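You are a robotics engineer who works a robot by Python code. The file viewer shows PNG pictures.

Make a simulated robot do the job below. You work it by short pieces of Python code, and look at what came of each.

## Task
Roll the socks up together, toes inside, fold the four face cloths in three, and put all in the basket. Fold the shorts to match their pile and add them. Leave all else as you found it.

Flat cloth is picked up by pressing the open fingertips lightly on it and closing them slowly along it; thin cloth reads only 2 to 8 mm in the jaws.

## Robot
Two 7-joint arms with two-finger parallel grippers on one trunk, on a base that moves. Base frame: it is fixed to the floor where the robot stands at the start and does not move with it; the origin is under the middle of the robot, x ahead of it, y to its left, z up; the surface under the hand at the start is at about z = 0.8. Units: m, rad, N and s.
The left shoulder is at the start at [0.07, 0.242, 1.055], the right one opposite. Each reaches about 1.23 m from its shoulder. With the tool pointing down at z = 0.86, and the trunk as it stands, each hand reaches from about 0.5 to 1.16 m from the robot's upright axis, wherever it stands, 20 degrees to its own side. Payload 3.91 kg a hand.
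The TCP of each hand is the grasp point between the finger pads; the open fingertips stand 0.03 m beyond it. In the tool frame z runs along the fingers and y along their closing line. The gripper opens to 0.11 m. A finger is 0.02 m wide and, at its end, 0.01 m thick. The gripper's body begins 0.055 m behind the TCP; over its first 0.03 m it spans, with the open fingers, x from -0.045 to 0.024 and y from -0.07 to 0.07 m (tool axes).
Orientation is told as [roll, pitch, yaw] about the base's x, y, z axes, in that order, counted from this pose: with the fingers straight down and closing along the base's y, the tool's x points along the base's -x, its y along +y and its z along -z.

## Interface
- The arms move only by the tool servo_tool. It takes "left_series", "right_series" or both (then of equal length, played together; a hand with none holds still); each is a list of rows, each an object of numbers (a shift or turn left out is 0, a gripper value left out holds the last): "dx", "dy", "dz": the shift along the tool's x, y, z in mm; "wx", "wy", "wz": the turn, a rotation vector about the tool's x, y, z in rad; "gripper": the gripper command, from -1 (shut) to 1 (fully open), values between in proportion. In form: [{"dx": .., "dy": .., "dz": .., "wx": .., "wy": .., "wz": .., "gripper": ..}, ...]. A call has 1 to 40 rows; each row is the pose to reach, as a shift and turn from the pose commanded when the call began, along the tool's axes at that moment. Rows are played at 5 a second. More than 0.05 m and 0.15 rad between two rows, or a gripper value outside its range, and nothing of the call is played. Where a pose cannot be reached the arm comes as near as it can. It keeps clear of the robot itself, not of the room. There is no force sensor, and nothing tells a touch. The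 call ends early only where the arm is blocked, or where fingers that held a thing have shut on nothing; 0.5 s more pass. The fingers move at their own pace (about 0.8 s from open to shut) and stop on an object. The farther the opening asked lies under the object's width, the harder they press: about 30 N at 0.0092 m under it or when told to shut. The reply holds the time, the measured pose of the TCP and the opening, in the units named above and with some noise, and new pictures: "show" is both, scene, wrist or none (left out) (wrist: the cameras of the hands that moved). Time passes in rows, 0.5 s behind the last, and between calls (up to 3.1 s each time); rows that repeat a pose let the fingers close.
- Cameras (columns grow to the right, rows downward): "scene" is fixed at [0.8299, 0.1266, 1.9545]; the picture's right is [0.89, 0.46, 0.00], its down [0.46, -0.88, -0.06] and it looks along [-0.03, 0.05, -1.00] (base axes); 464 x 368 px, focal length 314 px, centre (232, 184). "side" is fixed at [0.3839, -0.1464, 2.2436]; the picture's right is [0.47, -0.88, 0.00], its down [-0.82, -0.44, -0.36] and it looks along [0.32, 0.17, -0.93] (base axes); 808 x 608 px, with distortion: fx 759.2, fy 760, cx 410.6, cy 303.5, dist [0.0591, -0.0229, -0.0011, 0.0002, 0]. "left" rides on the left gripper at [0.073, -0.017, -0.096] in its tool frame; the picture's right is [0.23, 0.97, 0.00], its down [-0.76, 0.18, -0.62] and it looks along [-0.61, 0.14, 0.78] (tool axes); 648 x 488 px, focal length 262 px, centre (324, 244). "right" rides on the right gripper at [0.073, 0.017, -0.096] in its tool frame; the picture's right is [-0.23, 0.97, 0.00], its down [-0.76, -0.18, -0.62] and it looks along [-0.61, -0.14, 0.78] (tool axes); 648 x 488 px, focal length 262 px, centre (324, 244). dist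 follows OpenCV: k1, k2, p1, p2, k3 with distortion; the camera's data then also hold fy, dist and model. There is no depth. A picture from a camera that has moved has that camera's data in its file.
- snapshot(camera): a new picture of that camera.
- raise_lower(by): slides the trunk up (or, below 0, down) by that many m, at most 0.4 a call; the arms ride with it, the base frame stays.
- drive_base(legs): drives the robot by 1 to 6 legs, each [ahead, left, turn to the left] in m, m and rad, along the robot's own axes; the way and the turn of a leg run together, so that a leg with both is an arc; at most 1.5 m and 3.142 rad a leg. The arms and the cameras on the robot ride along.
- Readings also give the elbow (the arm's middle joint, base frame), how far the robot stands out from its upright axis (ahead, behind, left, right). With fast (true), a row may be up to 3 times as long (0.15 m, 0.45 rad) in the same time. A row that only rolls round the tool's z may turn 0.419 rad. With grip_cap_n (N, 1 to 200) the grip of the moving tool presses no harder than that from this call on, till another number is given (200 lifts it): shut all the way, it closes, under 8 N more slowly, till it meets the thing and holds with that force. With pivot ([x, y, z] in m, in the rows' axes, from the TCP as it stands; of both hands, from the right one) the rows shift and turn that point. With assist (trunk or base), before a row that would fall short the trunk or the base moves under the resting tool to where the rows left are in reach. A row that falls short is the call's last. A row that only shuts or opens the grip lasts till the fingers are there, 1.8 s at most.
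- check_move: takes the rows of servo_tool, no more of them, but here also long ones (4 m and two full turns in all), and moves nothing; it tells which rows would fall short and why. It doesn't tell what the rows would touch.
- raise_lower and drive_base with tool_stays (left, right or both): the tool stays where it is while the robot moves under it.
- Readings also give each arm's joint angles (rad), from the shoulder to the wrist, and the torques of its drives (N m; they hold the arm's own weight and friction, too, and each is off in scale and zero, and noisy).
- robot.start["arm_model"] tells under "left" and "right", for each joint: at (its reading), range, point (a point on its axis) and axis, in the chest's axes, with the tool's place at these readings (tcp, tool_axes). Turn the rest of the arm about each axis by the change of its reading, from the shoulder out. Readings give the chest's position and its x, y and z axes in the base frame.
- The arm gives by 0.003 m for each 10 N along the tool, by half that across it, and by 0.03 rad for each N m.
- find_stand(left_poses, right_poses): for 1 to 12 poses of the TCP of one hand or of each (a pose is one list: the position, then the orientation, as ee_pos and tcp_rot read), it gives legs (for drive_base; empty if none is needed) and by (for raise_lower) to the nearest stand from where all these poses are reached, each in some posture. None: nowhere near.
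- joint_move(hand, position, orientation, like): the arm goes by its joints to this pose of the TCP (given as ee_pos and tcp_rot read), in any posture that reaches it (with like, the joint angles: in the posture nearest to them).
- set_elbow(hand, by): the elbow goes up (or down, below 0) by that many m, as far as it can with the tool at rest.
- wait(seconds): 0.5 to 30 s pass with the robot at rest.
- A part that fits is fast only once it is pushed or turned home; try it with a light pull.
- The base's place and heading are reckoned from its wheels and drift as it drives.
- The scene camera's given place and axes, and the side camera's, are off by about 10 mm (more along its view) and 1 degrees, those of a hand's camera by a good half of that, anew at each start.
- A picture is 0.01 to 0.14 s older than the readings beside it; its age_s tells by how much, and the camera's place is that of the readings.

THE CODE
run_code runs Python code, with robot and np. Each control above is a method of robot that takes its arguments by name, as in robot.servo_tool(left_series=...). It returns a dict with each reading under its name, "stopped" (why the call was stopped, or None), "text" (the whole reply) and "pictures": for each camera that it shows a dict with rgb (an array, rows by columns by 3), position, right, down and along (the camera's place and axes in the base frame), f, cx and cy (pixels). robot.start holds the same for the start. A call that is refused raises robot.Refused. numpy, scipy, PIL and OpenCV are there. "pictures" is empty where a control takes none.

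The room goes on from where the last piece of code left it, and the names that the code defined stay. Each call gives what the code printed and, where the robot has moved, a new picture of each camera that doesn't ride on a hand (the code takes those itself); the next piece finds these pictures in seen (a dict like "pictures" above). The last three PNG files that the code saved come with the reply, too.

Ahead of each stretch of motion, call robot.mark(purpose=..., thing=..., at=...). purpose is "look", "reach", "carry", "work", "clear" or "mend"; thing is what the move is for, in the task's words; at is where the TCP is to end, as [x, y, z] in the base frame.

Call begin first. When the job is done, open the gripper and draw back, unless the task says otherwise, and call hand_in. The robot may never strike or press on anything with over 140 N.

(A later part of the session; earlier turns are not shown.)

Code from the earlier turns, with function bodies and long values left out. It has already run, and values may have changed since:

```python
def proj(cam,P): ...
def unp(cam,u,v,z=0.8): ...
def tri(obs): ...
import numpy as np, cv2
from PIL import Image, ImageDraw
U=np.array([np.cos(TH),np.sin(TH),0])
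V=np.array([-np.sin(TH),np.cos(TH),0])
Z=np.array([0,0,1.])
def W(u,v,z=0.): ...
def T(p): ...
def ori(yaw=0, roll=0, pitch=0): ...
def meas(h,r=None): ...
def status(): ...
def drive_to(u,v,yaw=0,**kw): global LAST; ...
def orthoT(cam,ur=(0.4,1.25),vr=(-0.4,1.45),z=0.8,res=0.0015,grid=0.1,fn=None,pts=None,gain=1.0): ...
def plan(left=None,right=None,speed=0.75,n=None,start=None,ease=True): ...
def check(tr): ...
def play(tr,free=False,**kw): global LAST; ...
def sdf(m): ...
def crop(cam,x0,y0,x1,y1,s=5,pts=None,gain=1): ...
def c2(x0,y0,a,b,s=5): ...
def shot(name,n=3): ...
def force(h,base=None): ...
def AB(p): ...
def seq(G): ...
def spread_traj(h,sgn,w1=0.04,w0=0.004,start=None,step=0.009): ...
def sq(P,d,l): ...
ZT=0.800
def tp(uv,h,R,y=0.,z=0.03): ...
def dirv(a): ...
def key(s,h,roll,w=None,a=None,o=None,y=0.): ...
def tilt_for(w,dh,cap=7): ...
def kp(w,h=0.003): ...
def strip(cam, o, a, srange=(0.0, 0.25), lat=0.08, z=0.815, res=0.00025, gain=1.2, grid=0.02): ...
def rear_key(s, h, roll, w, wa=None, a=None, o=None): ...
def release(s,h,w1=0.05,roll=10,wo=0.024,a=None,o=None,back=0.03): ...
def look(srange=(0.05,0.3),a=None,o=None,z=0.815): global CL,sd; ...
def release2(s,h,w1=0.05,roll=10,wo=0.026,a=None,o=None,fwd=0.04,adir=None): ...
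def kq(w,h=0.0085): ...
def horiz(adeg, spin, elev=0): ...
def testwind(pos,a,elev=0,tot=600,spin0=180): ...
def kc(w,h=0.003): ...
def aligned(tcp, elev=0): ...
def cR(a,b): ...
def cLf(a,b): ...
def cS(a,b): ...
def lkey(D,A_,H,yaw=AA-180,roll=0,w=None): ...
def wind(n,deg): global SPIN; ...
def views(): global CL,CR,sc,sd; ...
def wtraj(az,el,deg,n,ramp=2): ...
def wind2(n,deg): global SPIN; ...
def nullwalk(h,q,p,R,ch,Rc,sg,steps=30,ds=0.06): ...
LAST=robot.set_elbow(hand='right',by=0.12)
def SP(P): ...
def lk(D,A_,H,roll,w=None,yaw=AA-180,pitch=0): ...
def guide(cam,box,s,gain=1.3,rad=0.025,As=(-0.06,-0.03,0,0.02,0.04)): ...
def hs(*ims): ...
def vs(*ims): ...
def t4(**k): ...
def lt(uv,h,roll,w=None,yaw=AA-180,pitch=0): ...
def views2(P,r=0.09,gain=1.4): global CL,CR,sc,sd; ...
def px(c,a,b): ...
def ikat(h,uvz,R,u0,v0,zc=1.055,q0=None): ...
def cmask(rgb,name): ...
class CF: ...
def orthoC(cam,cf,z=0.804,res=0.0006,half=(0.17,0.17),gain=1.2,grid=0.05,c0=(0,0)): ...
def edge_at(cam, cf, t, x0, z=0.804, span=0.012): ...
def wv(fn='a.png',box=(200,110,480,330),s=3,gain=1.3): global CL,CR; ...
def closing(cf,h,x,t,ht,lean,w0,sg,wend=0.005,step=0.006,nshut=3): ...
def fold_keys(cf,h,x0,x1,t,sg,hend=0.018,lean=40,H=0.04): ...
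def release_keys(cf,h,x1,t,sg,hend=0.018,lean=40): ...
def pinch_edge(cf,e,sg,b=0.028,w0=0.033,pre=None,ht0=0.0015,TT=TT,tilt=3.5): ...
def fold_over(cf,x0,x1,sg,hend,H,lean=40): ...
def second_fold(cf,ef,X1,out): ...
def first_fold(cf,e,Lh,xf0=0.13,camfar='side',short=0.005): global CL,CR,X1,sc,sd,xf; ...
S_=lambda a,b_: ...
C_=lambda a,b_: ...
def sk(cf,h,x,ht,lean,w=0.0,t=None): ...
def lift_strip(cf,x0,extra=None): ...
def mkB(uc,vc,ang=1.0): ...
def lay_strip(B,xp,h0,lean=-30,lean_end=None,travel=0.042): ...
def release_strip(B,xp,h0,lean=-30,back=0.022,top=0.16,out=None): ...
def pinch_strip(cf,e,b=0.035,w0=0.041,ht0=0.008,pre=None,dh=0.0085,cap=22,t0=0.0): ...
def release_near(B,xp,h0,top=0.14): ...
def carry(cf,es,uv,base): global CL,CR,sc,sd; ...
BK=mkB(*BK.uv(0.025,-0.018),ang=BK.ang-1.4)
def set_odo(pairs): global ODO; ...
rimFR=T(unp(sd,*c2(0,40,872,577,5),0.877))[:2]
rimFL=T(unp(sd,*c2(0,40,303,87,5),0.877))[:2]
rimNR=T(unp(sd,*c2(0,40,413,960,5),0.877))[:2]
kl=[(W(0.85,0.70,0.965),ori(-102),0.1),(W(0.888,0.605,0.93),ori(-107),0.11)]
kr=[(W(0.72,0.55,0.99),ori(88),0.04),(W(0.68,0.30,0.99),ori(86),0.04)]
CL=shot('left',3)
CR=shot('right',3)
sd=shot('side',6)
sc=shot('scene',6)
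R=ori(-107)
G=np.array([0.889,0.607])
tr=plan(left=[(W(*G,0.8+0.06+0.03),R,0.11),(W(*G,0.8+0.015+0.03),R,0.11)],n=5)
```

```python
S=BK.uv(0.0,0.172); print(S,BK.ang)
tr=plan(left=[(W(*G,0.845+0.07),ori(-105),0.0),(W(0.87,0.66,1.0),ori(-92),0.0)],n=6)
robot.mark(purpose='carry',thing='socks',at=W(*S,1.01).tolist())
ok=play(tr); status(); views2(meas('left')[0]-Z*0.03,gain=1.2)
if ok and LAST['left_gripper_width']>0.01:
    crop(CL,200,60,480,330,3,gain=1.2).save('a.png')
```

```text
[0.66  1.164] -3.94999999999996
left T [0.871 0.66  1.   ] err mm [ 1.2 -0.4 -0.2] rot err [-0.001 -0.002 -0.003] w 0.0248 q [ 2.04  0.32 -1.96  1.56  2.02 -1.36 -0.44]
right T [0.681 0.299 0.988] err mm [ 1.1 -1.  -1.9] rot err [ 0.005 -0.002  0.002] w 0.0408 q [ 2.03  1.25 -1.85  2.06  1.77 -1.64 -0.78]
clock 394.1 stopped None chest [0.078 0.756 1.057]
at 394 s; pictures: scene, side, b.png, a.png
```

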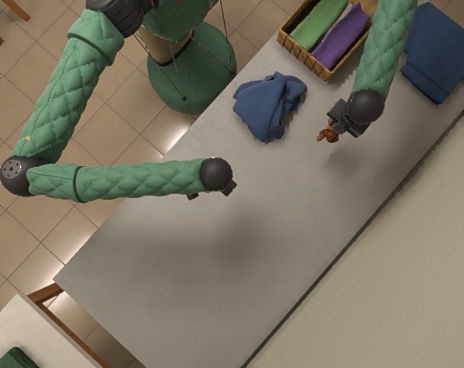

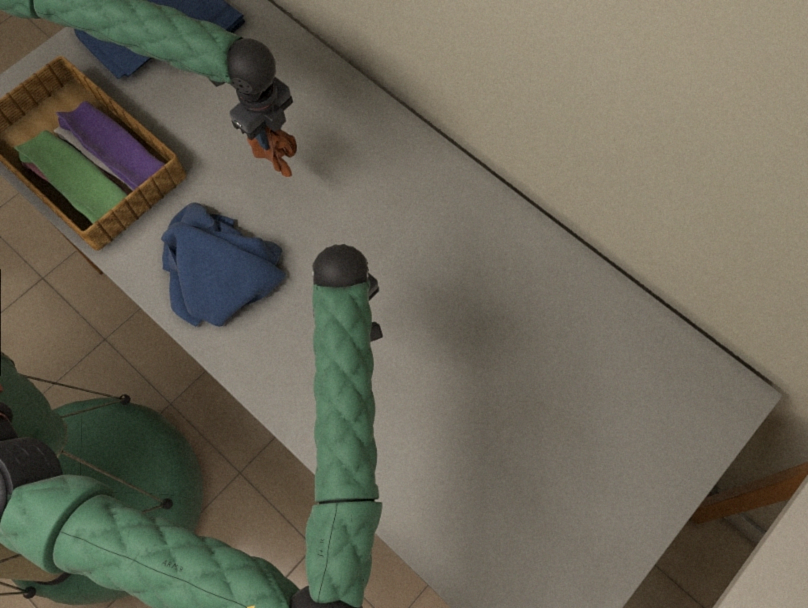

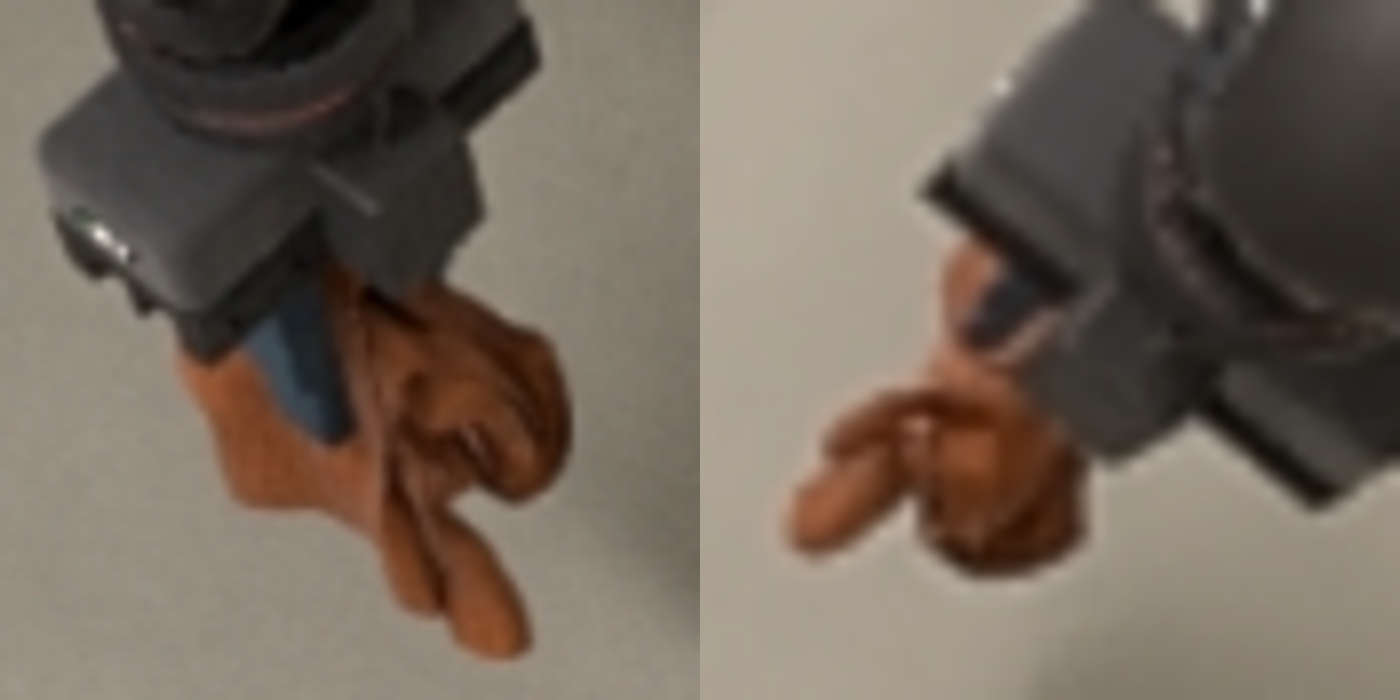

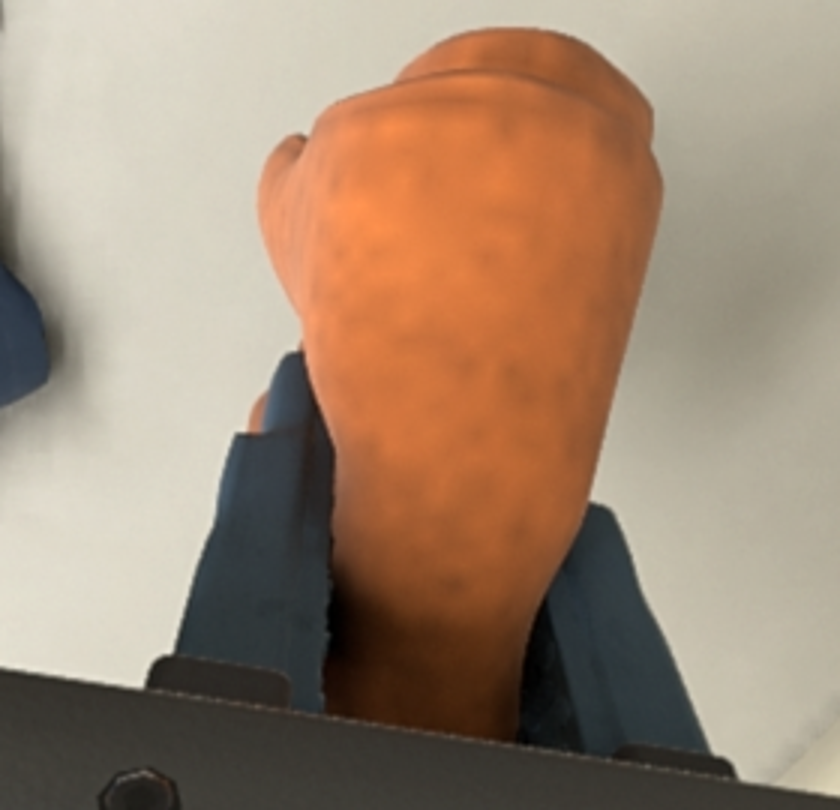

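```python
p,R=meas('left'); tipL=p+R[:,2]*0.03
fw=R[:,1]*np.sign(R[:,1]@U)
def TL(P): d=P-tipL; return (np.array([d@fw,d@R[:,0],d@Z])*1000).round(0)
for nm,(a,c_) in dict(tail_in=((500,650),(810-700,535)),tail_out=((425,605),(835-700,445)),lobe=((545,470),(1040-700,560)),lobe_front=((570,400),(1085-700,490))).items():
    P,e_=tri([px(sd,*a),px(sc,*c_)]); print(nm,'fwd,narrow-end,up',TL(P),np.round(e_,1))
# guide lines
def gl(c,pts):
    x0,y0,s=c['box']; m=int(round(700/s)); im=crop(c,x0,y0,x0+m,y0+m,1,gain=1.4).resize((700,700),Image.BICUBIC); d=ImageDraw.Draw(im)
    for A_ in (0,-0.04):
        for f_ in (-0.02,0,0.02,0.04):
            q=[tuple((proj(c,tipL+fw*f_+R[:,0]*A_+Z*h_)+0.5-[x0,y0])*s) for h_ in (0,-0.02,-0.04,-0.06)]
            d.line(q,fill=(0,255,255) if A_==0 else (255,255,0)); [d.ellipse([a-2,b_-2,a+2,b_+2],fill=(0,255,0)) for a,b_ in q]
    return im
hs(gl(sd,None),gl(sc,None)).save('a.png')
```

```text
tail_in fwd,narrow-end,up [-14. -47. -66.] [0.3 0.2]
tail_out fwd,narrow-end,up [-24. -33. -47.] [0.4 0.2]
lobe fwd,narrow-end,up [ 36. -12. -79.] [0.1 0.1]
lobe_front fwd,narrow-end,up [ 34. -17. -36.] [5.6 3.4]
at 394 s; pictures: a.png
```

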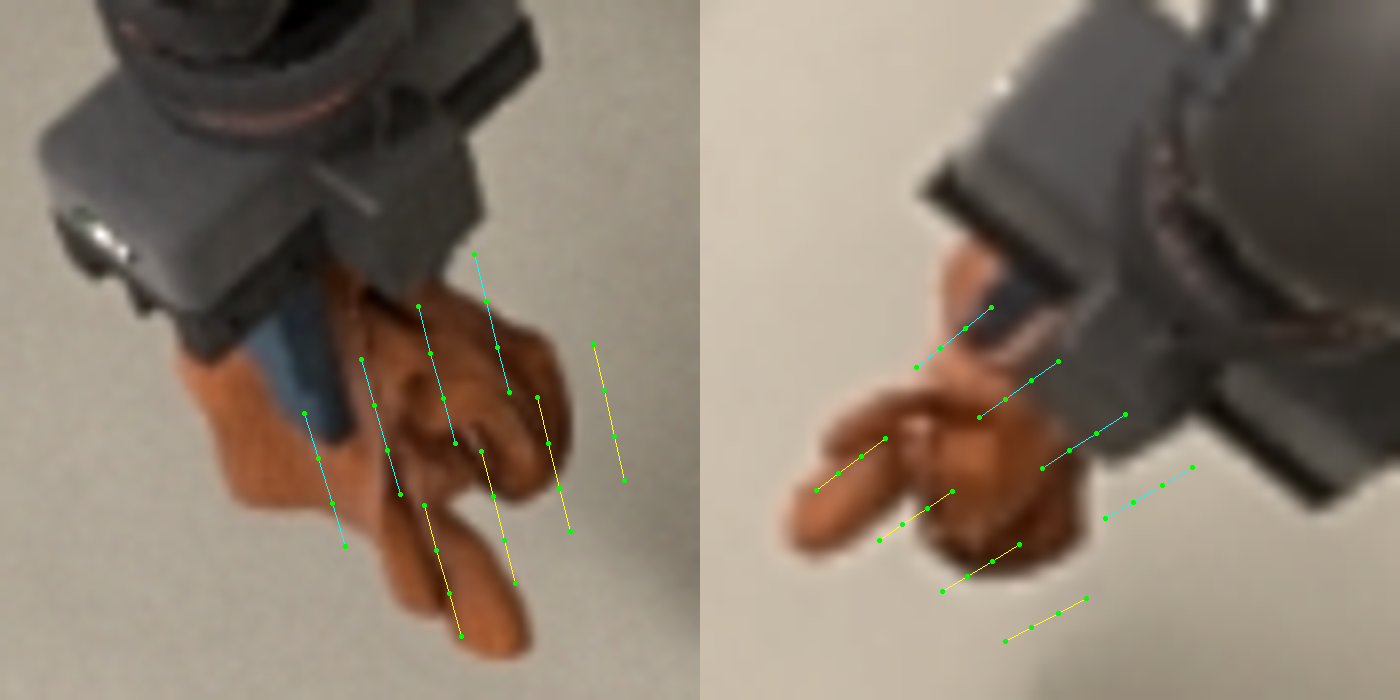

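```python
def rk(B,t,h,lean,w=0.0,x=0.0):
    # roll in the left hand, forward = +n; lean>0: hand leans to -n
    R=ori(B.ang,lean); return (W(*B.uv(x,t),ZT+h)-R[:,2]*0.03,R,w)
print(ori(0,30)[:,2]@V, ori(0,0)[:,0]@U)
k=[(W(0.78,0.92,1.02),ori(-48,8),0.0),rk(BK,0.176,0.175,24)]
tr=plan(left=k,speed=0.7); check(tr)
robot.mark(purpose='carry',thing='socks',at=k[-1][0].tolist())
play(tr); status(); print(LAST['left_elbow'])
CL=shot('left',3);sd=shot('side',6)
Image.fromarray(CL['rgb']).save('b.png')
hs(orthoC(CL,BK,z=0.877,gain=1.1,half=(0.15,0.15),c0=(0,0.13),res=0.0004),orthoC(CL,BK,z=0.83,gain=1.1,half=(0.15,0.15),c0=(0,0.13),res=0.0004)).save('a.png')
```

```text
0.49999999999999994 -1.0
every row is in reach
left T [0.66  1.155 1.002] err mm [ 0.7 -0.2 -0. ] rot err [-0.001  0.002 -0.004] w 0.0235 q [ 2.41  1.21 -2.25  2.26  1.6  -1.83  0.91]
right T [0.681 0.3   0.988] err mm [ 1.4 -0.3 -1.8] rot err [0.005 0.    0.002] w 0.0408 q [ 2.03  1.25 -1.85  2.05  1.77 -1.64 -0.78]
clock 398.4 stopped None chest [0.076 0.759 1.056]
[0.693, 1.355, 1.204]
at 399 s; pictures: scene, side, b.png, a.png
```

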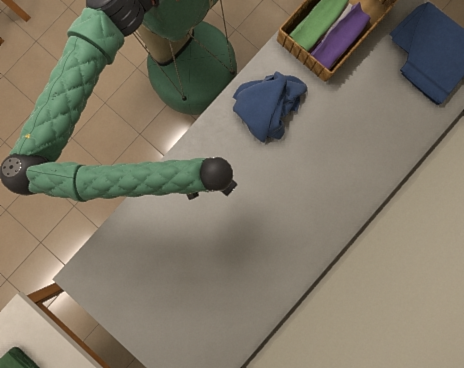

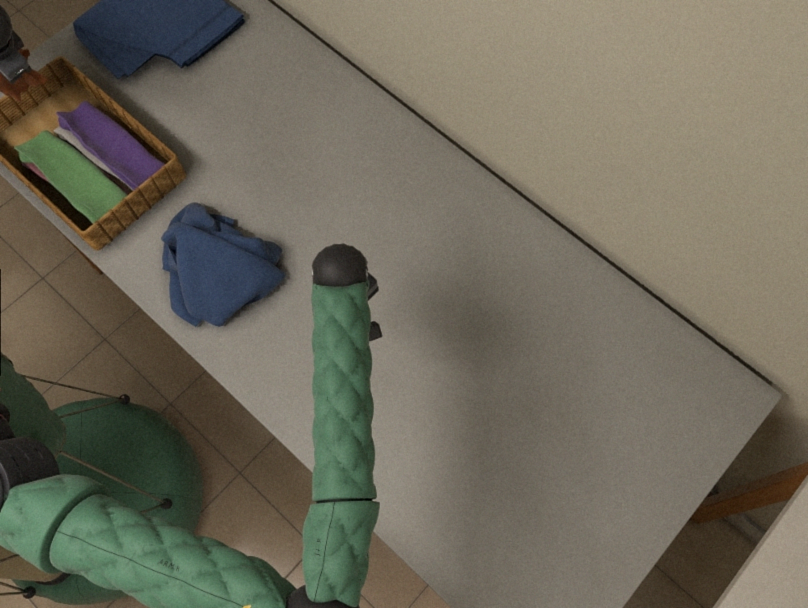

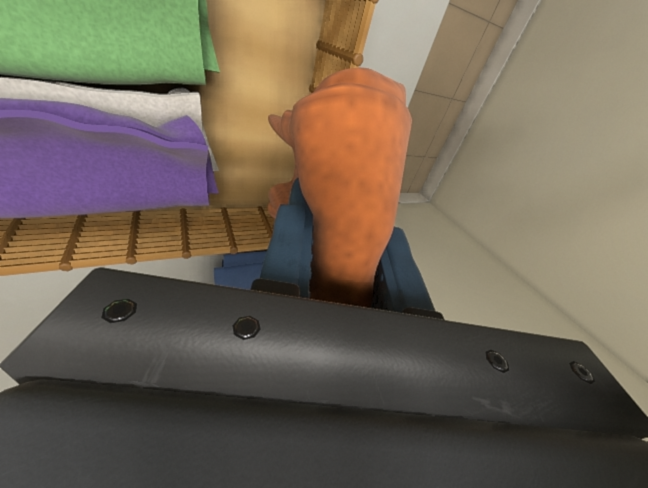

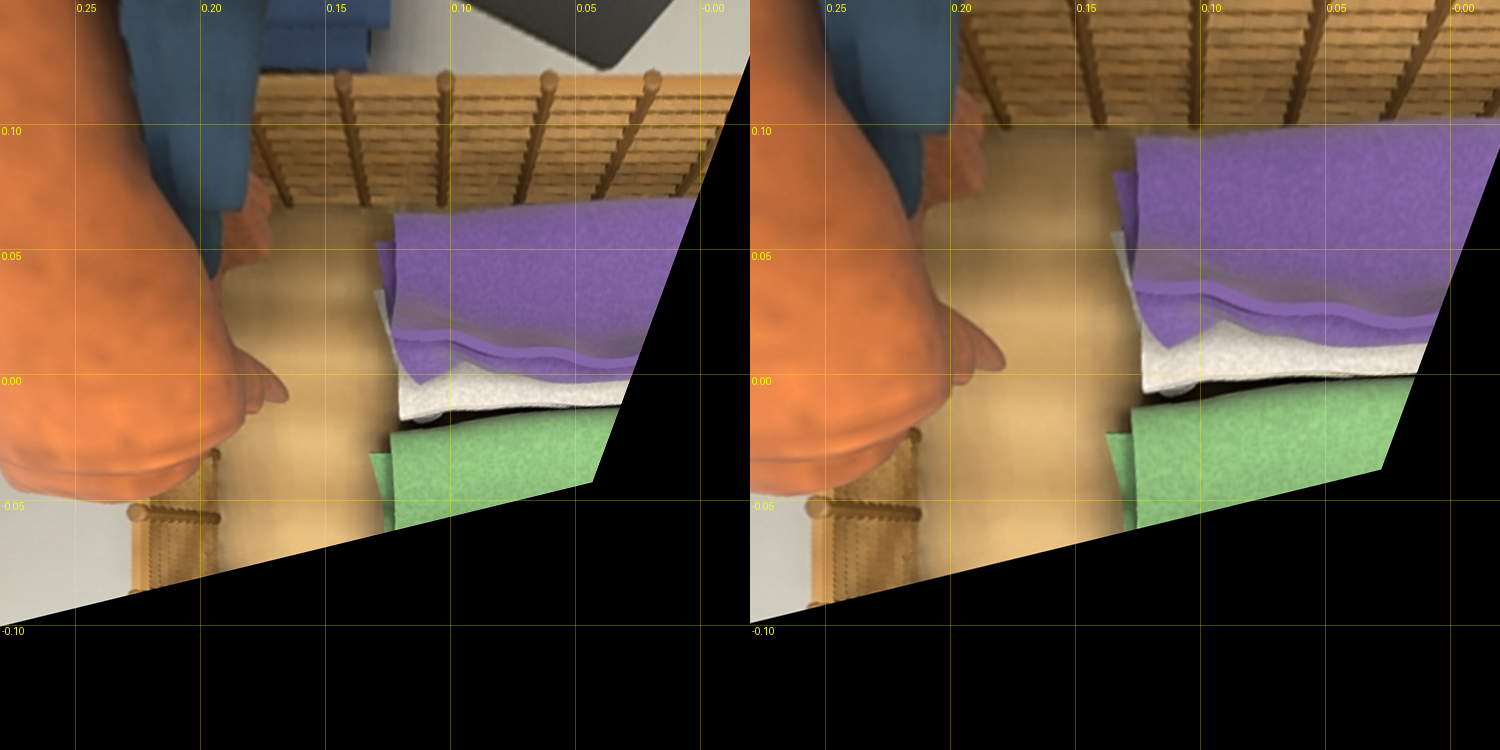

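```python
print('side wall foot',[T(unp(CL,*p_,0)).round(2) for p_ in ((515,35),(470,115),(425,193))])
k=[rk(BK,0.184,0.11,26),rk(BK,0.185,0.076,26),rk(BK,0.174,0.052,20),rk(BK,0.161,0.034,10)]
tr=plan(left=k,n=13); check(tr)
robot.mark(purpose='carry',thing='socks',at=k[-1][0].tolist())
play(tr); status(); print(LAST['left_elbow'])
CL=shot('left',3);sd=shot('side',6)
hs(crop(CL,180,30,500,330,3,gain=1.3),crop(sd,0,50,110,160,8,gain=1.6)).save('a.png')
```

```text
side wall foot [array([0.5 , 2.53, 0.  ]), array([0.85, 2.5 , 0.  ]), array([1.33, 2.43, 0.  ])]
every row is in reach
left T [0.66  1.147 0.863] err mm [ 1.4 -0.7 -0.6] rot err [ 0.002  0.002 -0.001] w 0.0234 q [ 2.1   1.31 -2.17  2.26  1.51 -1.56  0.91]
right T [0.681 0.3   0.988] err mm [ 1.3 -0.1 -1.6] rot err [0.003 0.001 0.002] w 0.0408 q [ 2.03  1.25 -1.85  2.05  1.77 -1.64 -0.78]
clock 401.7 stopped None chest [0.075 0.76  1.057]
[0.691, 1.377, 1.124]
at 402 s; pictures: scene, side, a.png
```

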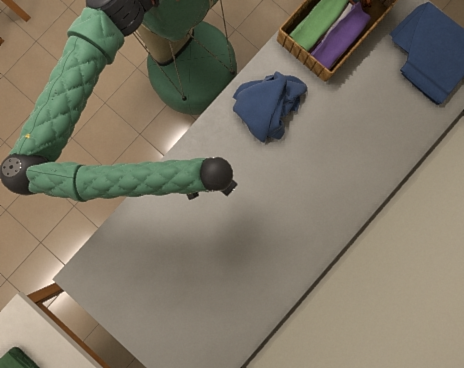

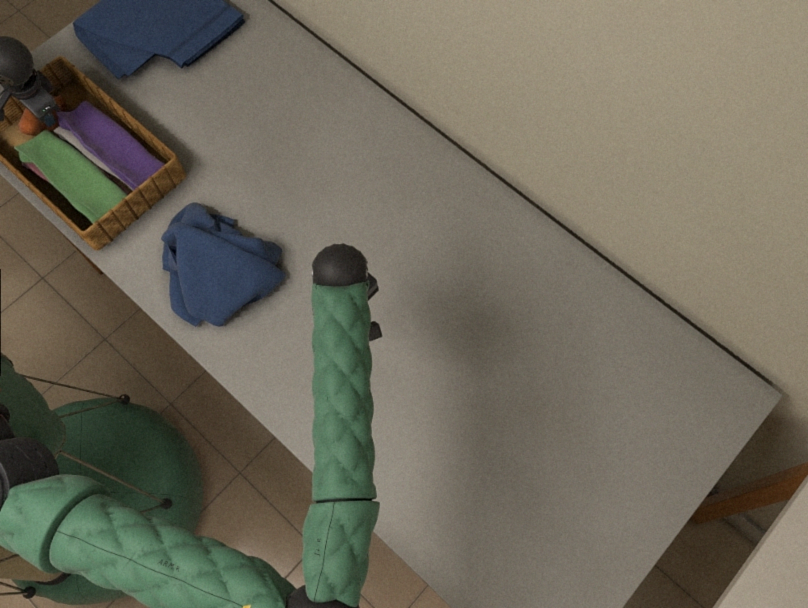

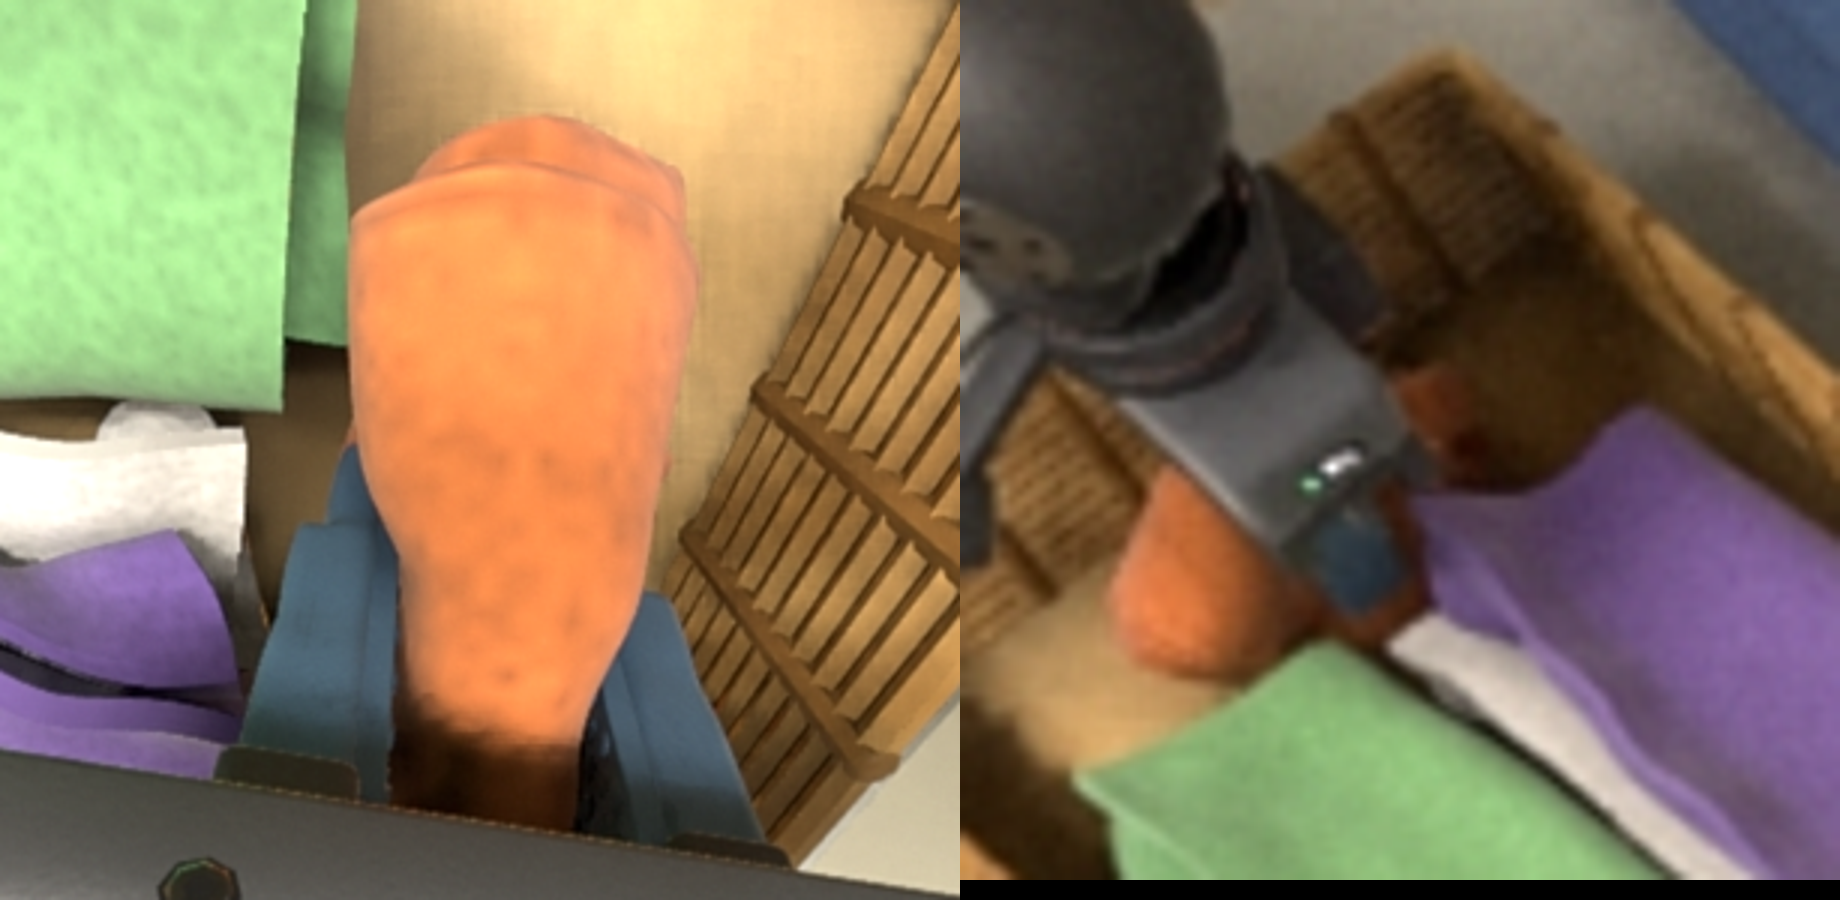

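```python
tr={'left':[rk(BK,0.163,0.029,7),rk(BK,0.165,0.025,4),rk(BK,0.167,0.025,3,0.034),rk(BK,0.169,0.025,3,0.046),rk(BK,0.169,0.028,3,0.054),rk(BK,0.169,0.042,3,0.057),rk(BK,0.169,0.065,3,0.062),rk(BK,0.169,0.09,3,0.075),rk(BK,0.165,0.125,3,0.08),rk(BK,0.155,0.15,2,0.08)]}
robot.mark(purpose='clear',thing='socks',at=tr['left'][-1][0].tolist())
play(tr,grip_cap_n=200); status(); print(LAST['left_elbow'])
CL=shot('left',4);sd=shot('side',6)
hs(crop(CL,200,0,480,280,3,gain=1.1),crop(sd,0,50,110,160,8,gain=1.6)).save('a.png')
orthoC(CL,BK,z=0.835,gain=1.1,half=(0.13,0.13),c0=(0,0.13),res=0.0003,grid=0.025).save('b.png')
```

```text
left T [0.66  1.146 0.98 ] err mm [ 1.3 -0.  -0.5] rot err [ 0.002 -0.001 -0.002] w 0.0804 q [ 2.17  1.36 -1.98  2.22  1.75 -1.67  0.84]
right T [0.681 0.3   0.989] err mm [ 1.4  0.2 -1.5] rot err [0.003 0.001 0.002] w 0.0408 q [ 2.03  1.25 -1.85  2.05  1.77 -1.64 -0.78]
clock 404.3 stopped None chest [0.075 0.76  1.057]
[0.669, 1.39, 1.129]
at 404 s; pictures: scene, side, a.png, b.png
```

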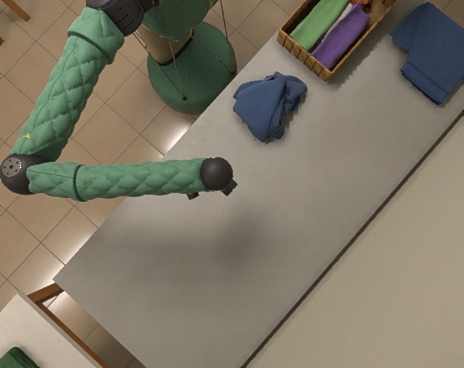

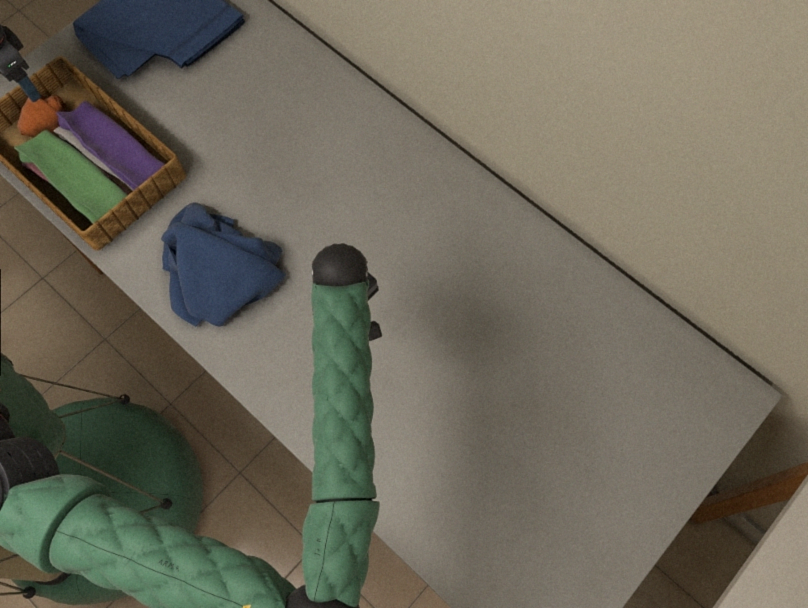

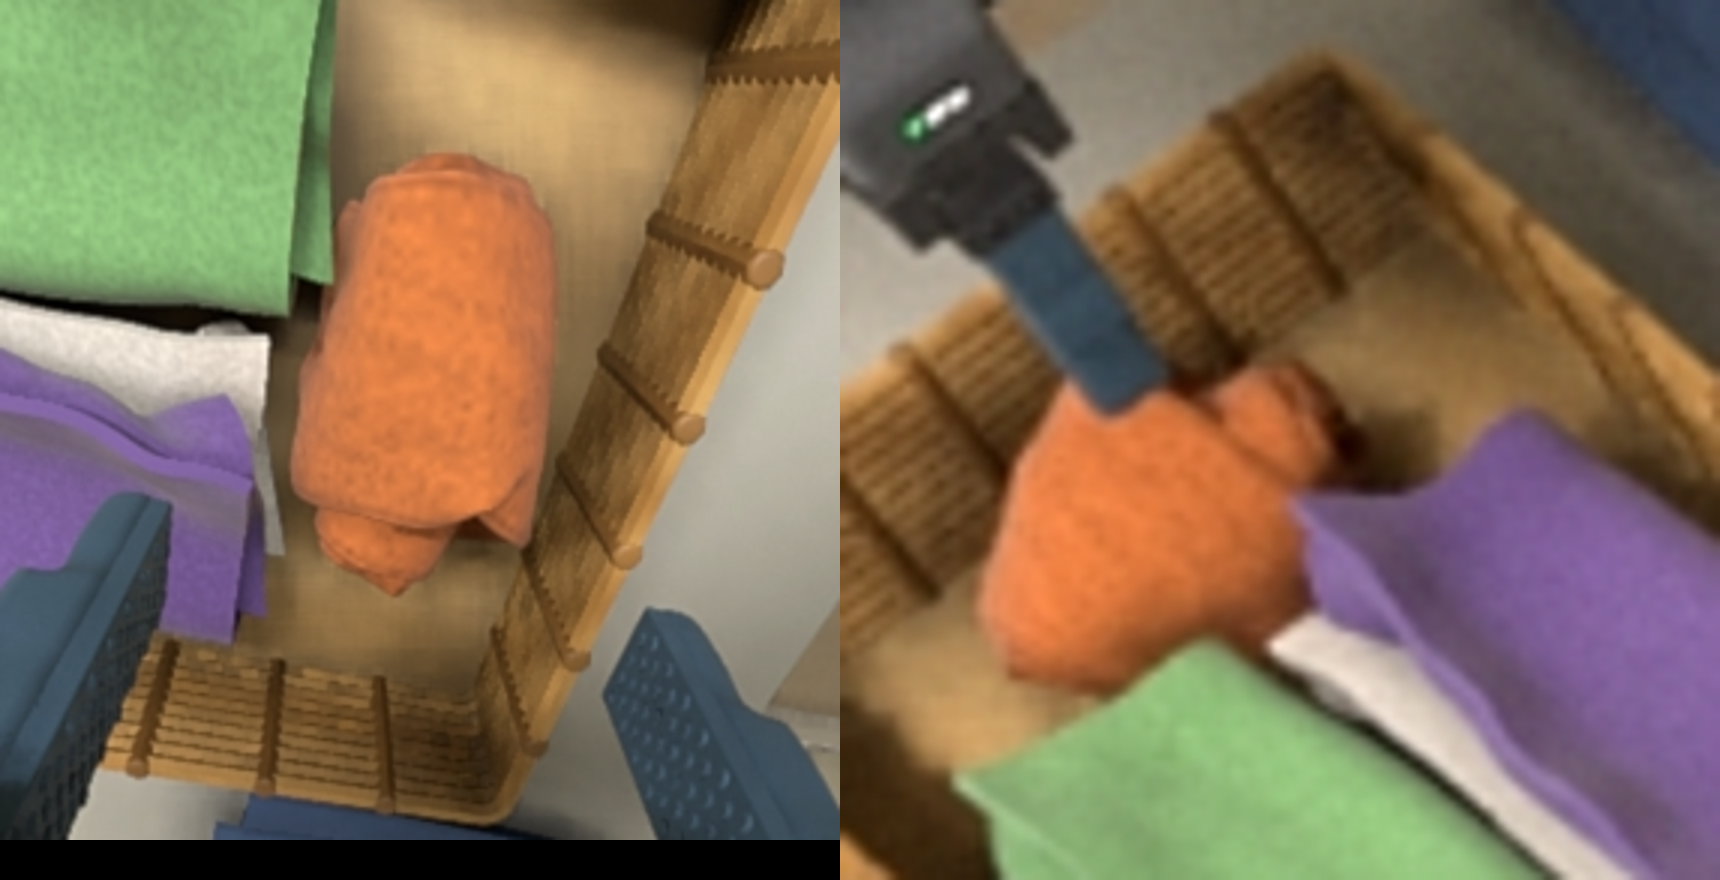

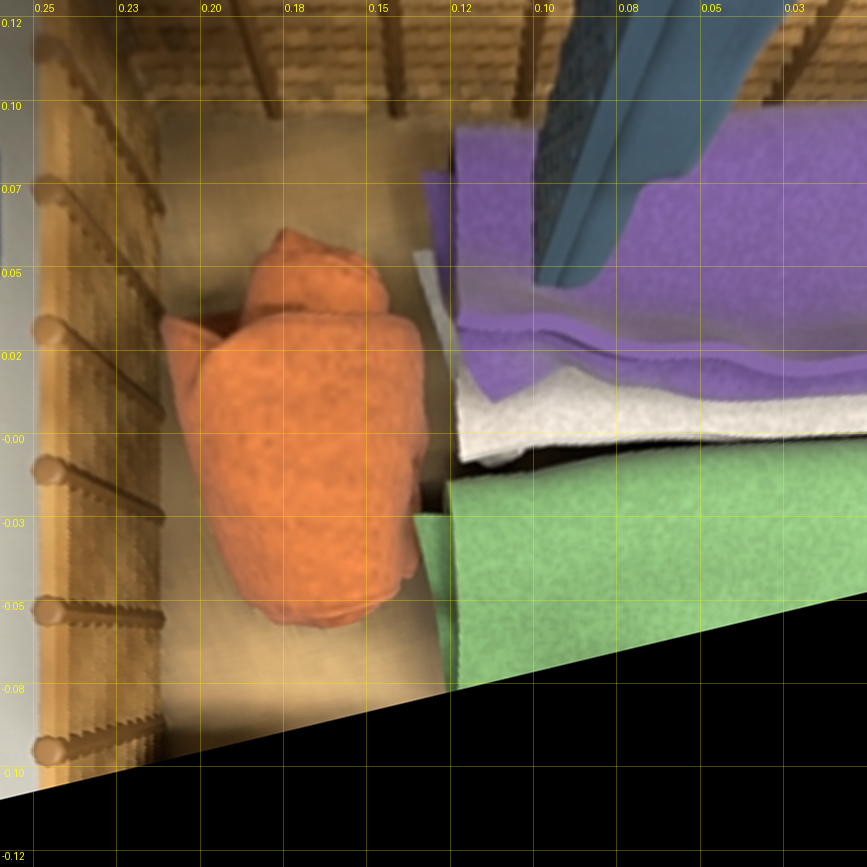

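```python
L_=lambda a,b_:(CL,*c2(200,0,a,b_,3)); S_=lambda a,b_:(sd,*c2(0,50,a-840,b_,8))
for nm,o in dict(pur_flap=[L_(248,483),S_(1293,495)],pur_far=[L_(235,640),S_(1520,410)],white=[L_(268,337),S_(1272,645)],green_far=[L_(290,312),S_(1205,643)]).items():
    P,e_=tri(o); print(nm,BK.st(T(P)).round(3),round(P[2]-0.8,3),np.round(e_,1))
crop(sd,0,60,200,260,6,gain=1.5).save('a.png')
```

```text
pur_flap [0.024 0.123] 0.064 [3.8 1.4]
pur_far [0.089 0.125] 0.037 [0.8 0.3]
white [-0.004  0.122] 0.029 [3.7 1.3]
green_far [-0.015  0.126] 0.039 [1.7 0.5]
at 404 s; pictures: a.png
```

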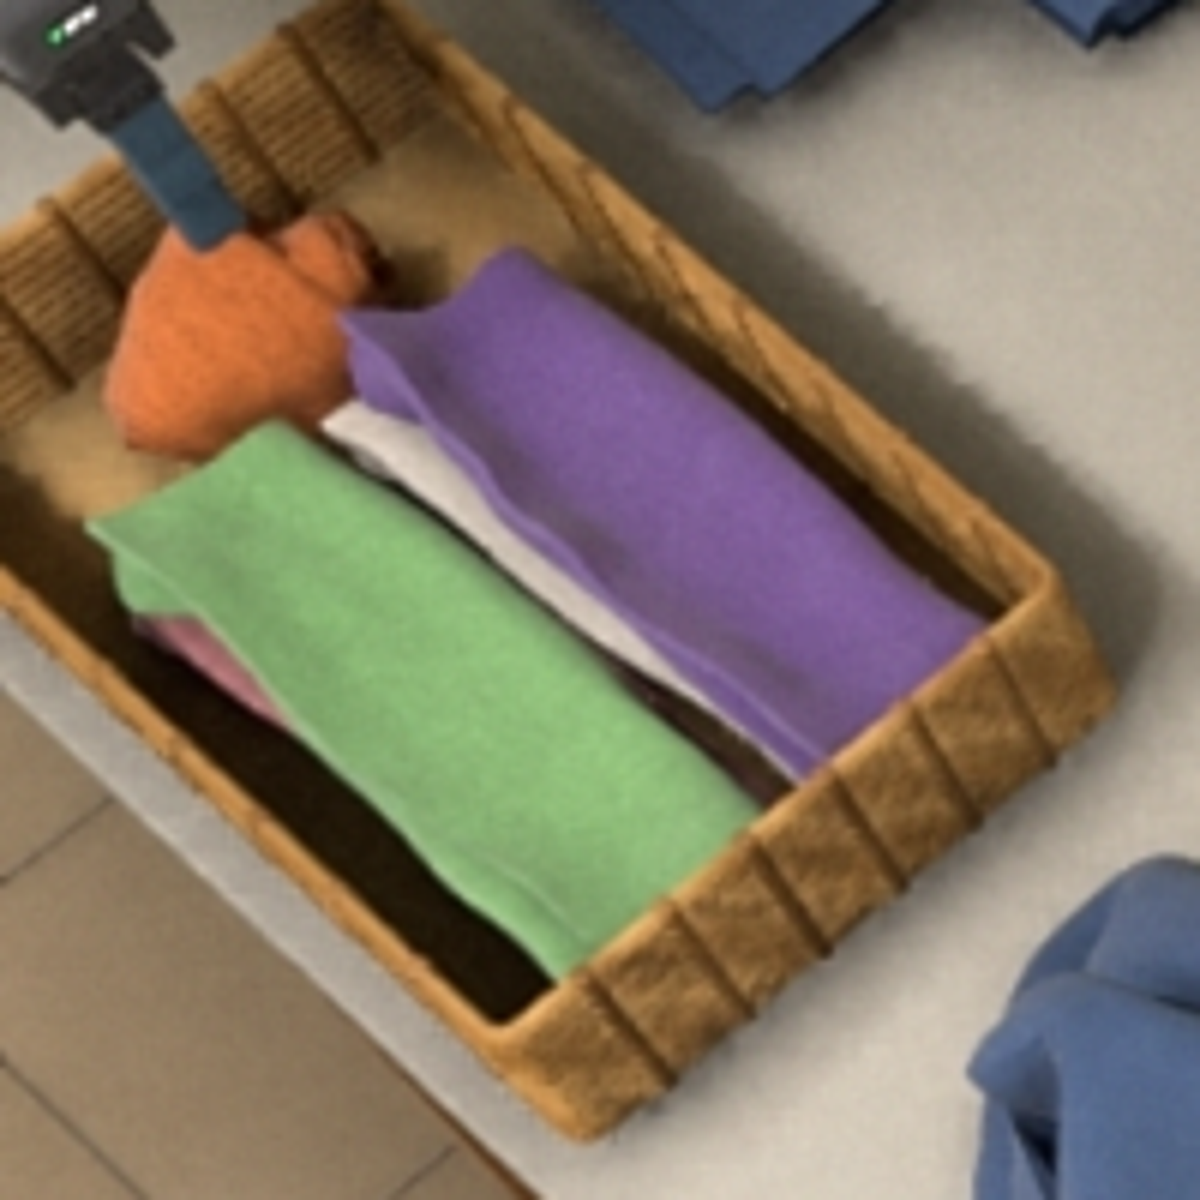

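```python
k=[rk(BK,0.085,0.10,0,0.055,x=0.052),rk(BK,0.068,0.058,0,0.055,x=0.048),rk(BK,0.068,0.047,0,0.055,x=0.034)]
tr=plan(left=k,n=8)
tr['left']+=[rk(BK,0.068,0.040,0,0.055,x=0.029),rk(BK,0.068,0.035,0,0.055,x=0.027),rk(BK,0.068,0.034,0,0.055,x=0.026)]
robot.mark(purpose='mend',thing='face cloths',at=tr['left'][-1][0].tolist())
play(tr); status(); CL=shot('left',2); crop(CL,160,60,520,340,3,gain=1.1).save('c.png')
tr=plan(left=[rk(BK,0.068,0.06,0,0.055,x=0.024),rk(BK,0.04,0.16,0,0.05,x=0.02)],n=5)
robot.mark(purpose='clear',thing='face cloths',at=tr['left'][-1][0].tolist())
play(tr); status()
CL=shot('left',4);sd=shot('side',6)
hs(crop(CL,100,0,560,300,2,gain=1.1),crop(sd,0,60,200,260,4,gain=1.5)).save('a.png')
```

```text
left T [0.68  1.058 0.865] err mm [ 1.1 -0.6  0.9] rot err [ 0.003 -0.003 -0.001] w 0.0553 q [ 2.01  1.19 -2.06  2.24  1.63 -1.41  1.  ]
right T [0.681 0.299 0.988] err mm [ 1.2 -0.7 -1.8] rot err [ 0.005 -0.002  0.002] w 0.0408 q [ 2.03  1.25 -1.85  2.05  1.77 -1.64 -0.78]
clock 406.9 stopped None chest [0.076 0.759 1.056]
left T [0.672 1.03  0.99 ] err mm [ 1.6 -0.7 -0. ] rot err [-0.     0.005 -0.001] w 0.0493 q [ 2.14  1.15 -1.94  2.23  1.84 -1.55  1.03]
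right T [0.681 0.299 0.988] err mm [ 1.3 -0.5 -1.8] rot err [0.005 0.    0.002] w 0.0408 q [ 2.03  1.25 -1.85  2.05  1.77 -1.64 -0.78]
clock 408.5 stopped None chest [0.076 0.759 1.056]
at 409 s; pictures: scene, side, c.png, a.png
```

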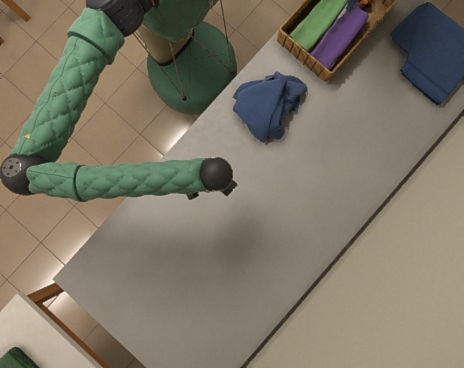

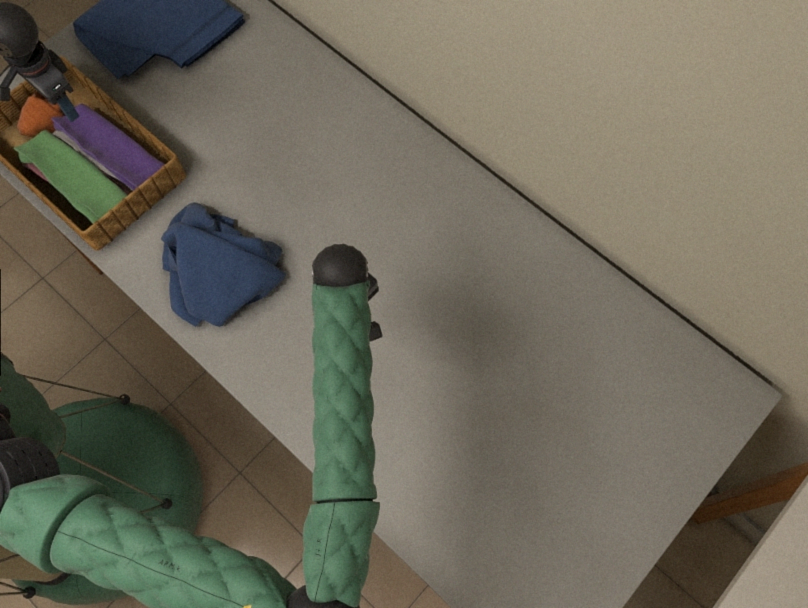

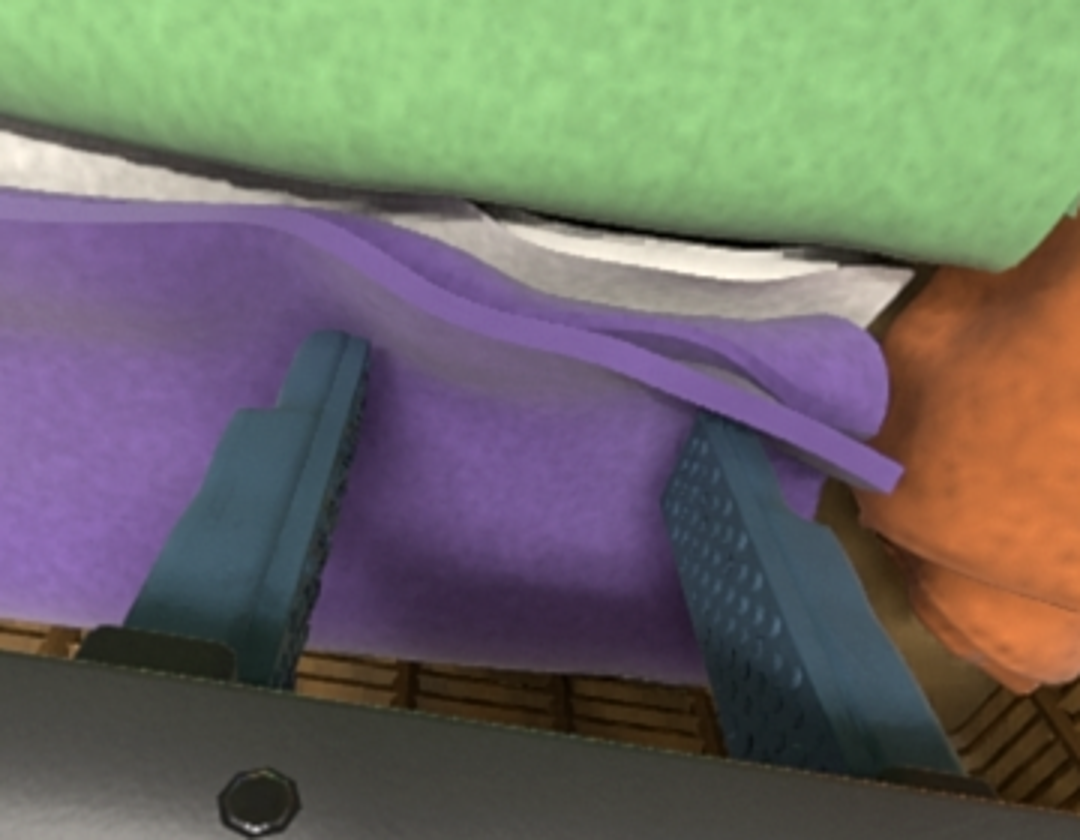

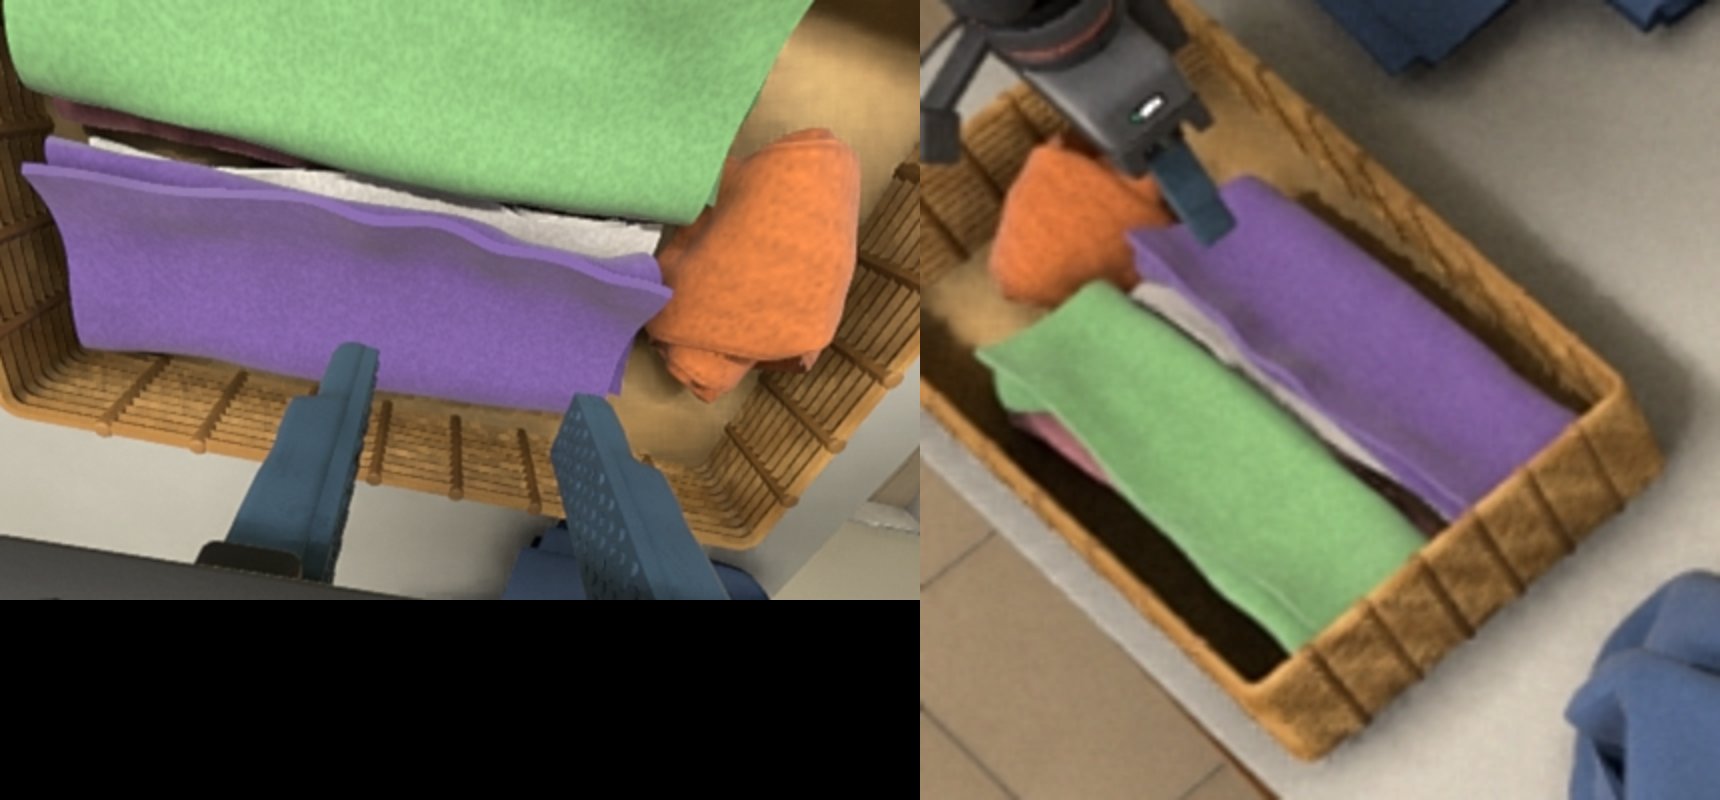

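```python
sd=shot('side',20); sc=shot('scene',30)
def enh(im,lo=None,hi=None,g=1):
    a=np.array(im).astype(float); l=a.mean(2)
    m=(a[...,2]>a[...,0]*1.25); lo=np.percentile(l[m],1) if lo is None else lo; hi=np.percentile(l[m],99.5) if hi is None else hi
    o=np.clip((l-lo)/(hi-lo),0,1)*200+30; return Image.fromarray(np.dstack([o]*3).astype(np.uint8))
a=orthoT(sc,(0.75,1.22),(0.95,1.42),z=0.815,res=0.0006,grid=0.05,gain=1.5); b_=orthoT(sd,(0.75,1.22),(0.95,1.42),z=0.815,res=0.0006,grid=0.05,gain=1.7)
hs(a,b_).save('a.png')
hs(enh(orthoT(sc,(0.75,1.22),(0.95,1.42),z=0.815,res=0.0006,grid=0)),enh(orthoT(sd,(0.75,1.22),(0.95,1.42),z=0.815,res=0.0006,grid=0))).save('b.png')
```

```text
at 409 s; pictures: a.png, b.png
```

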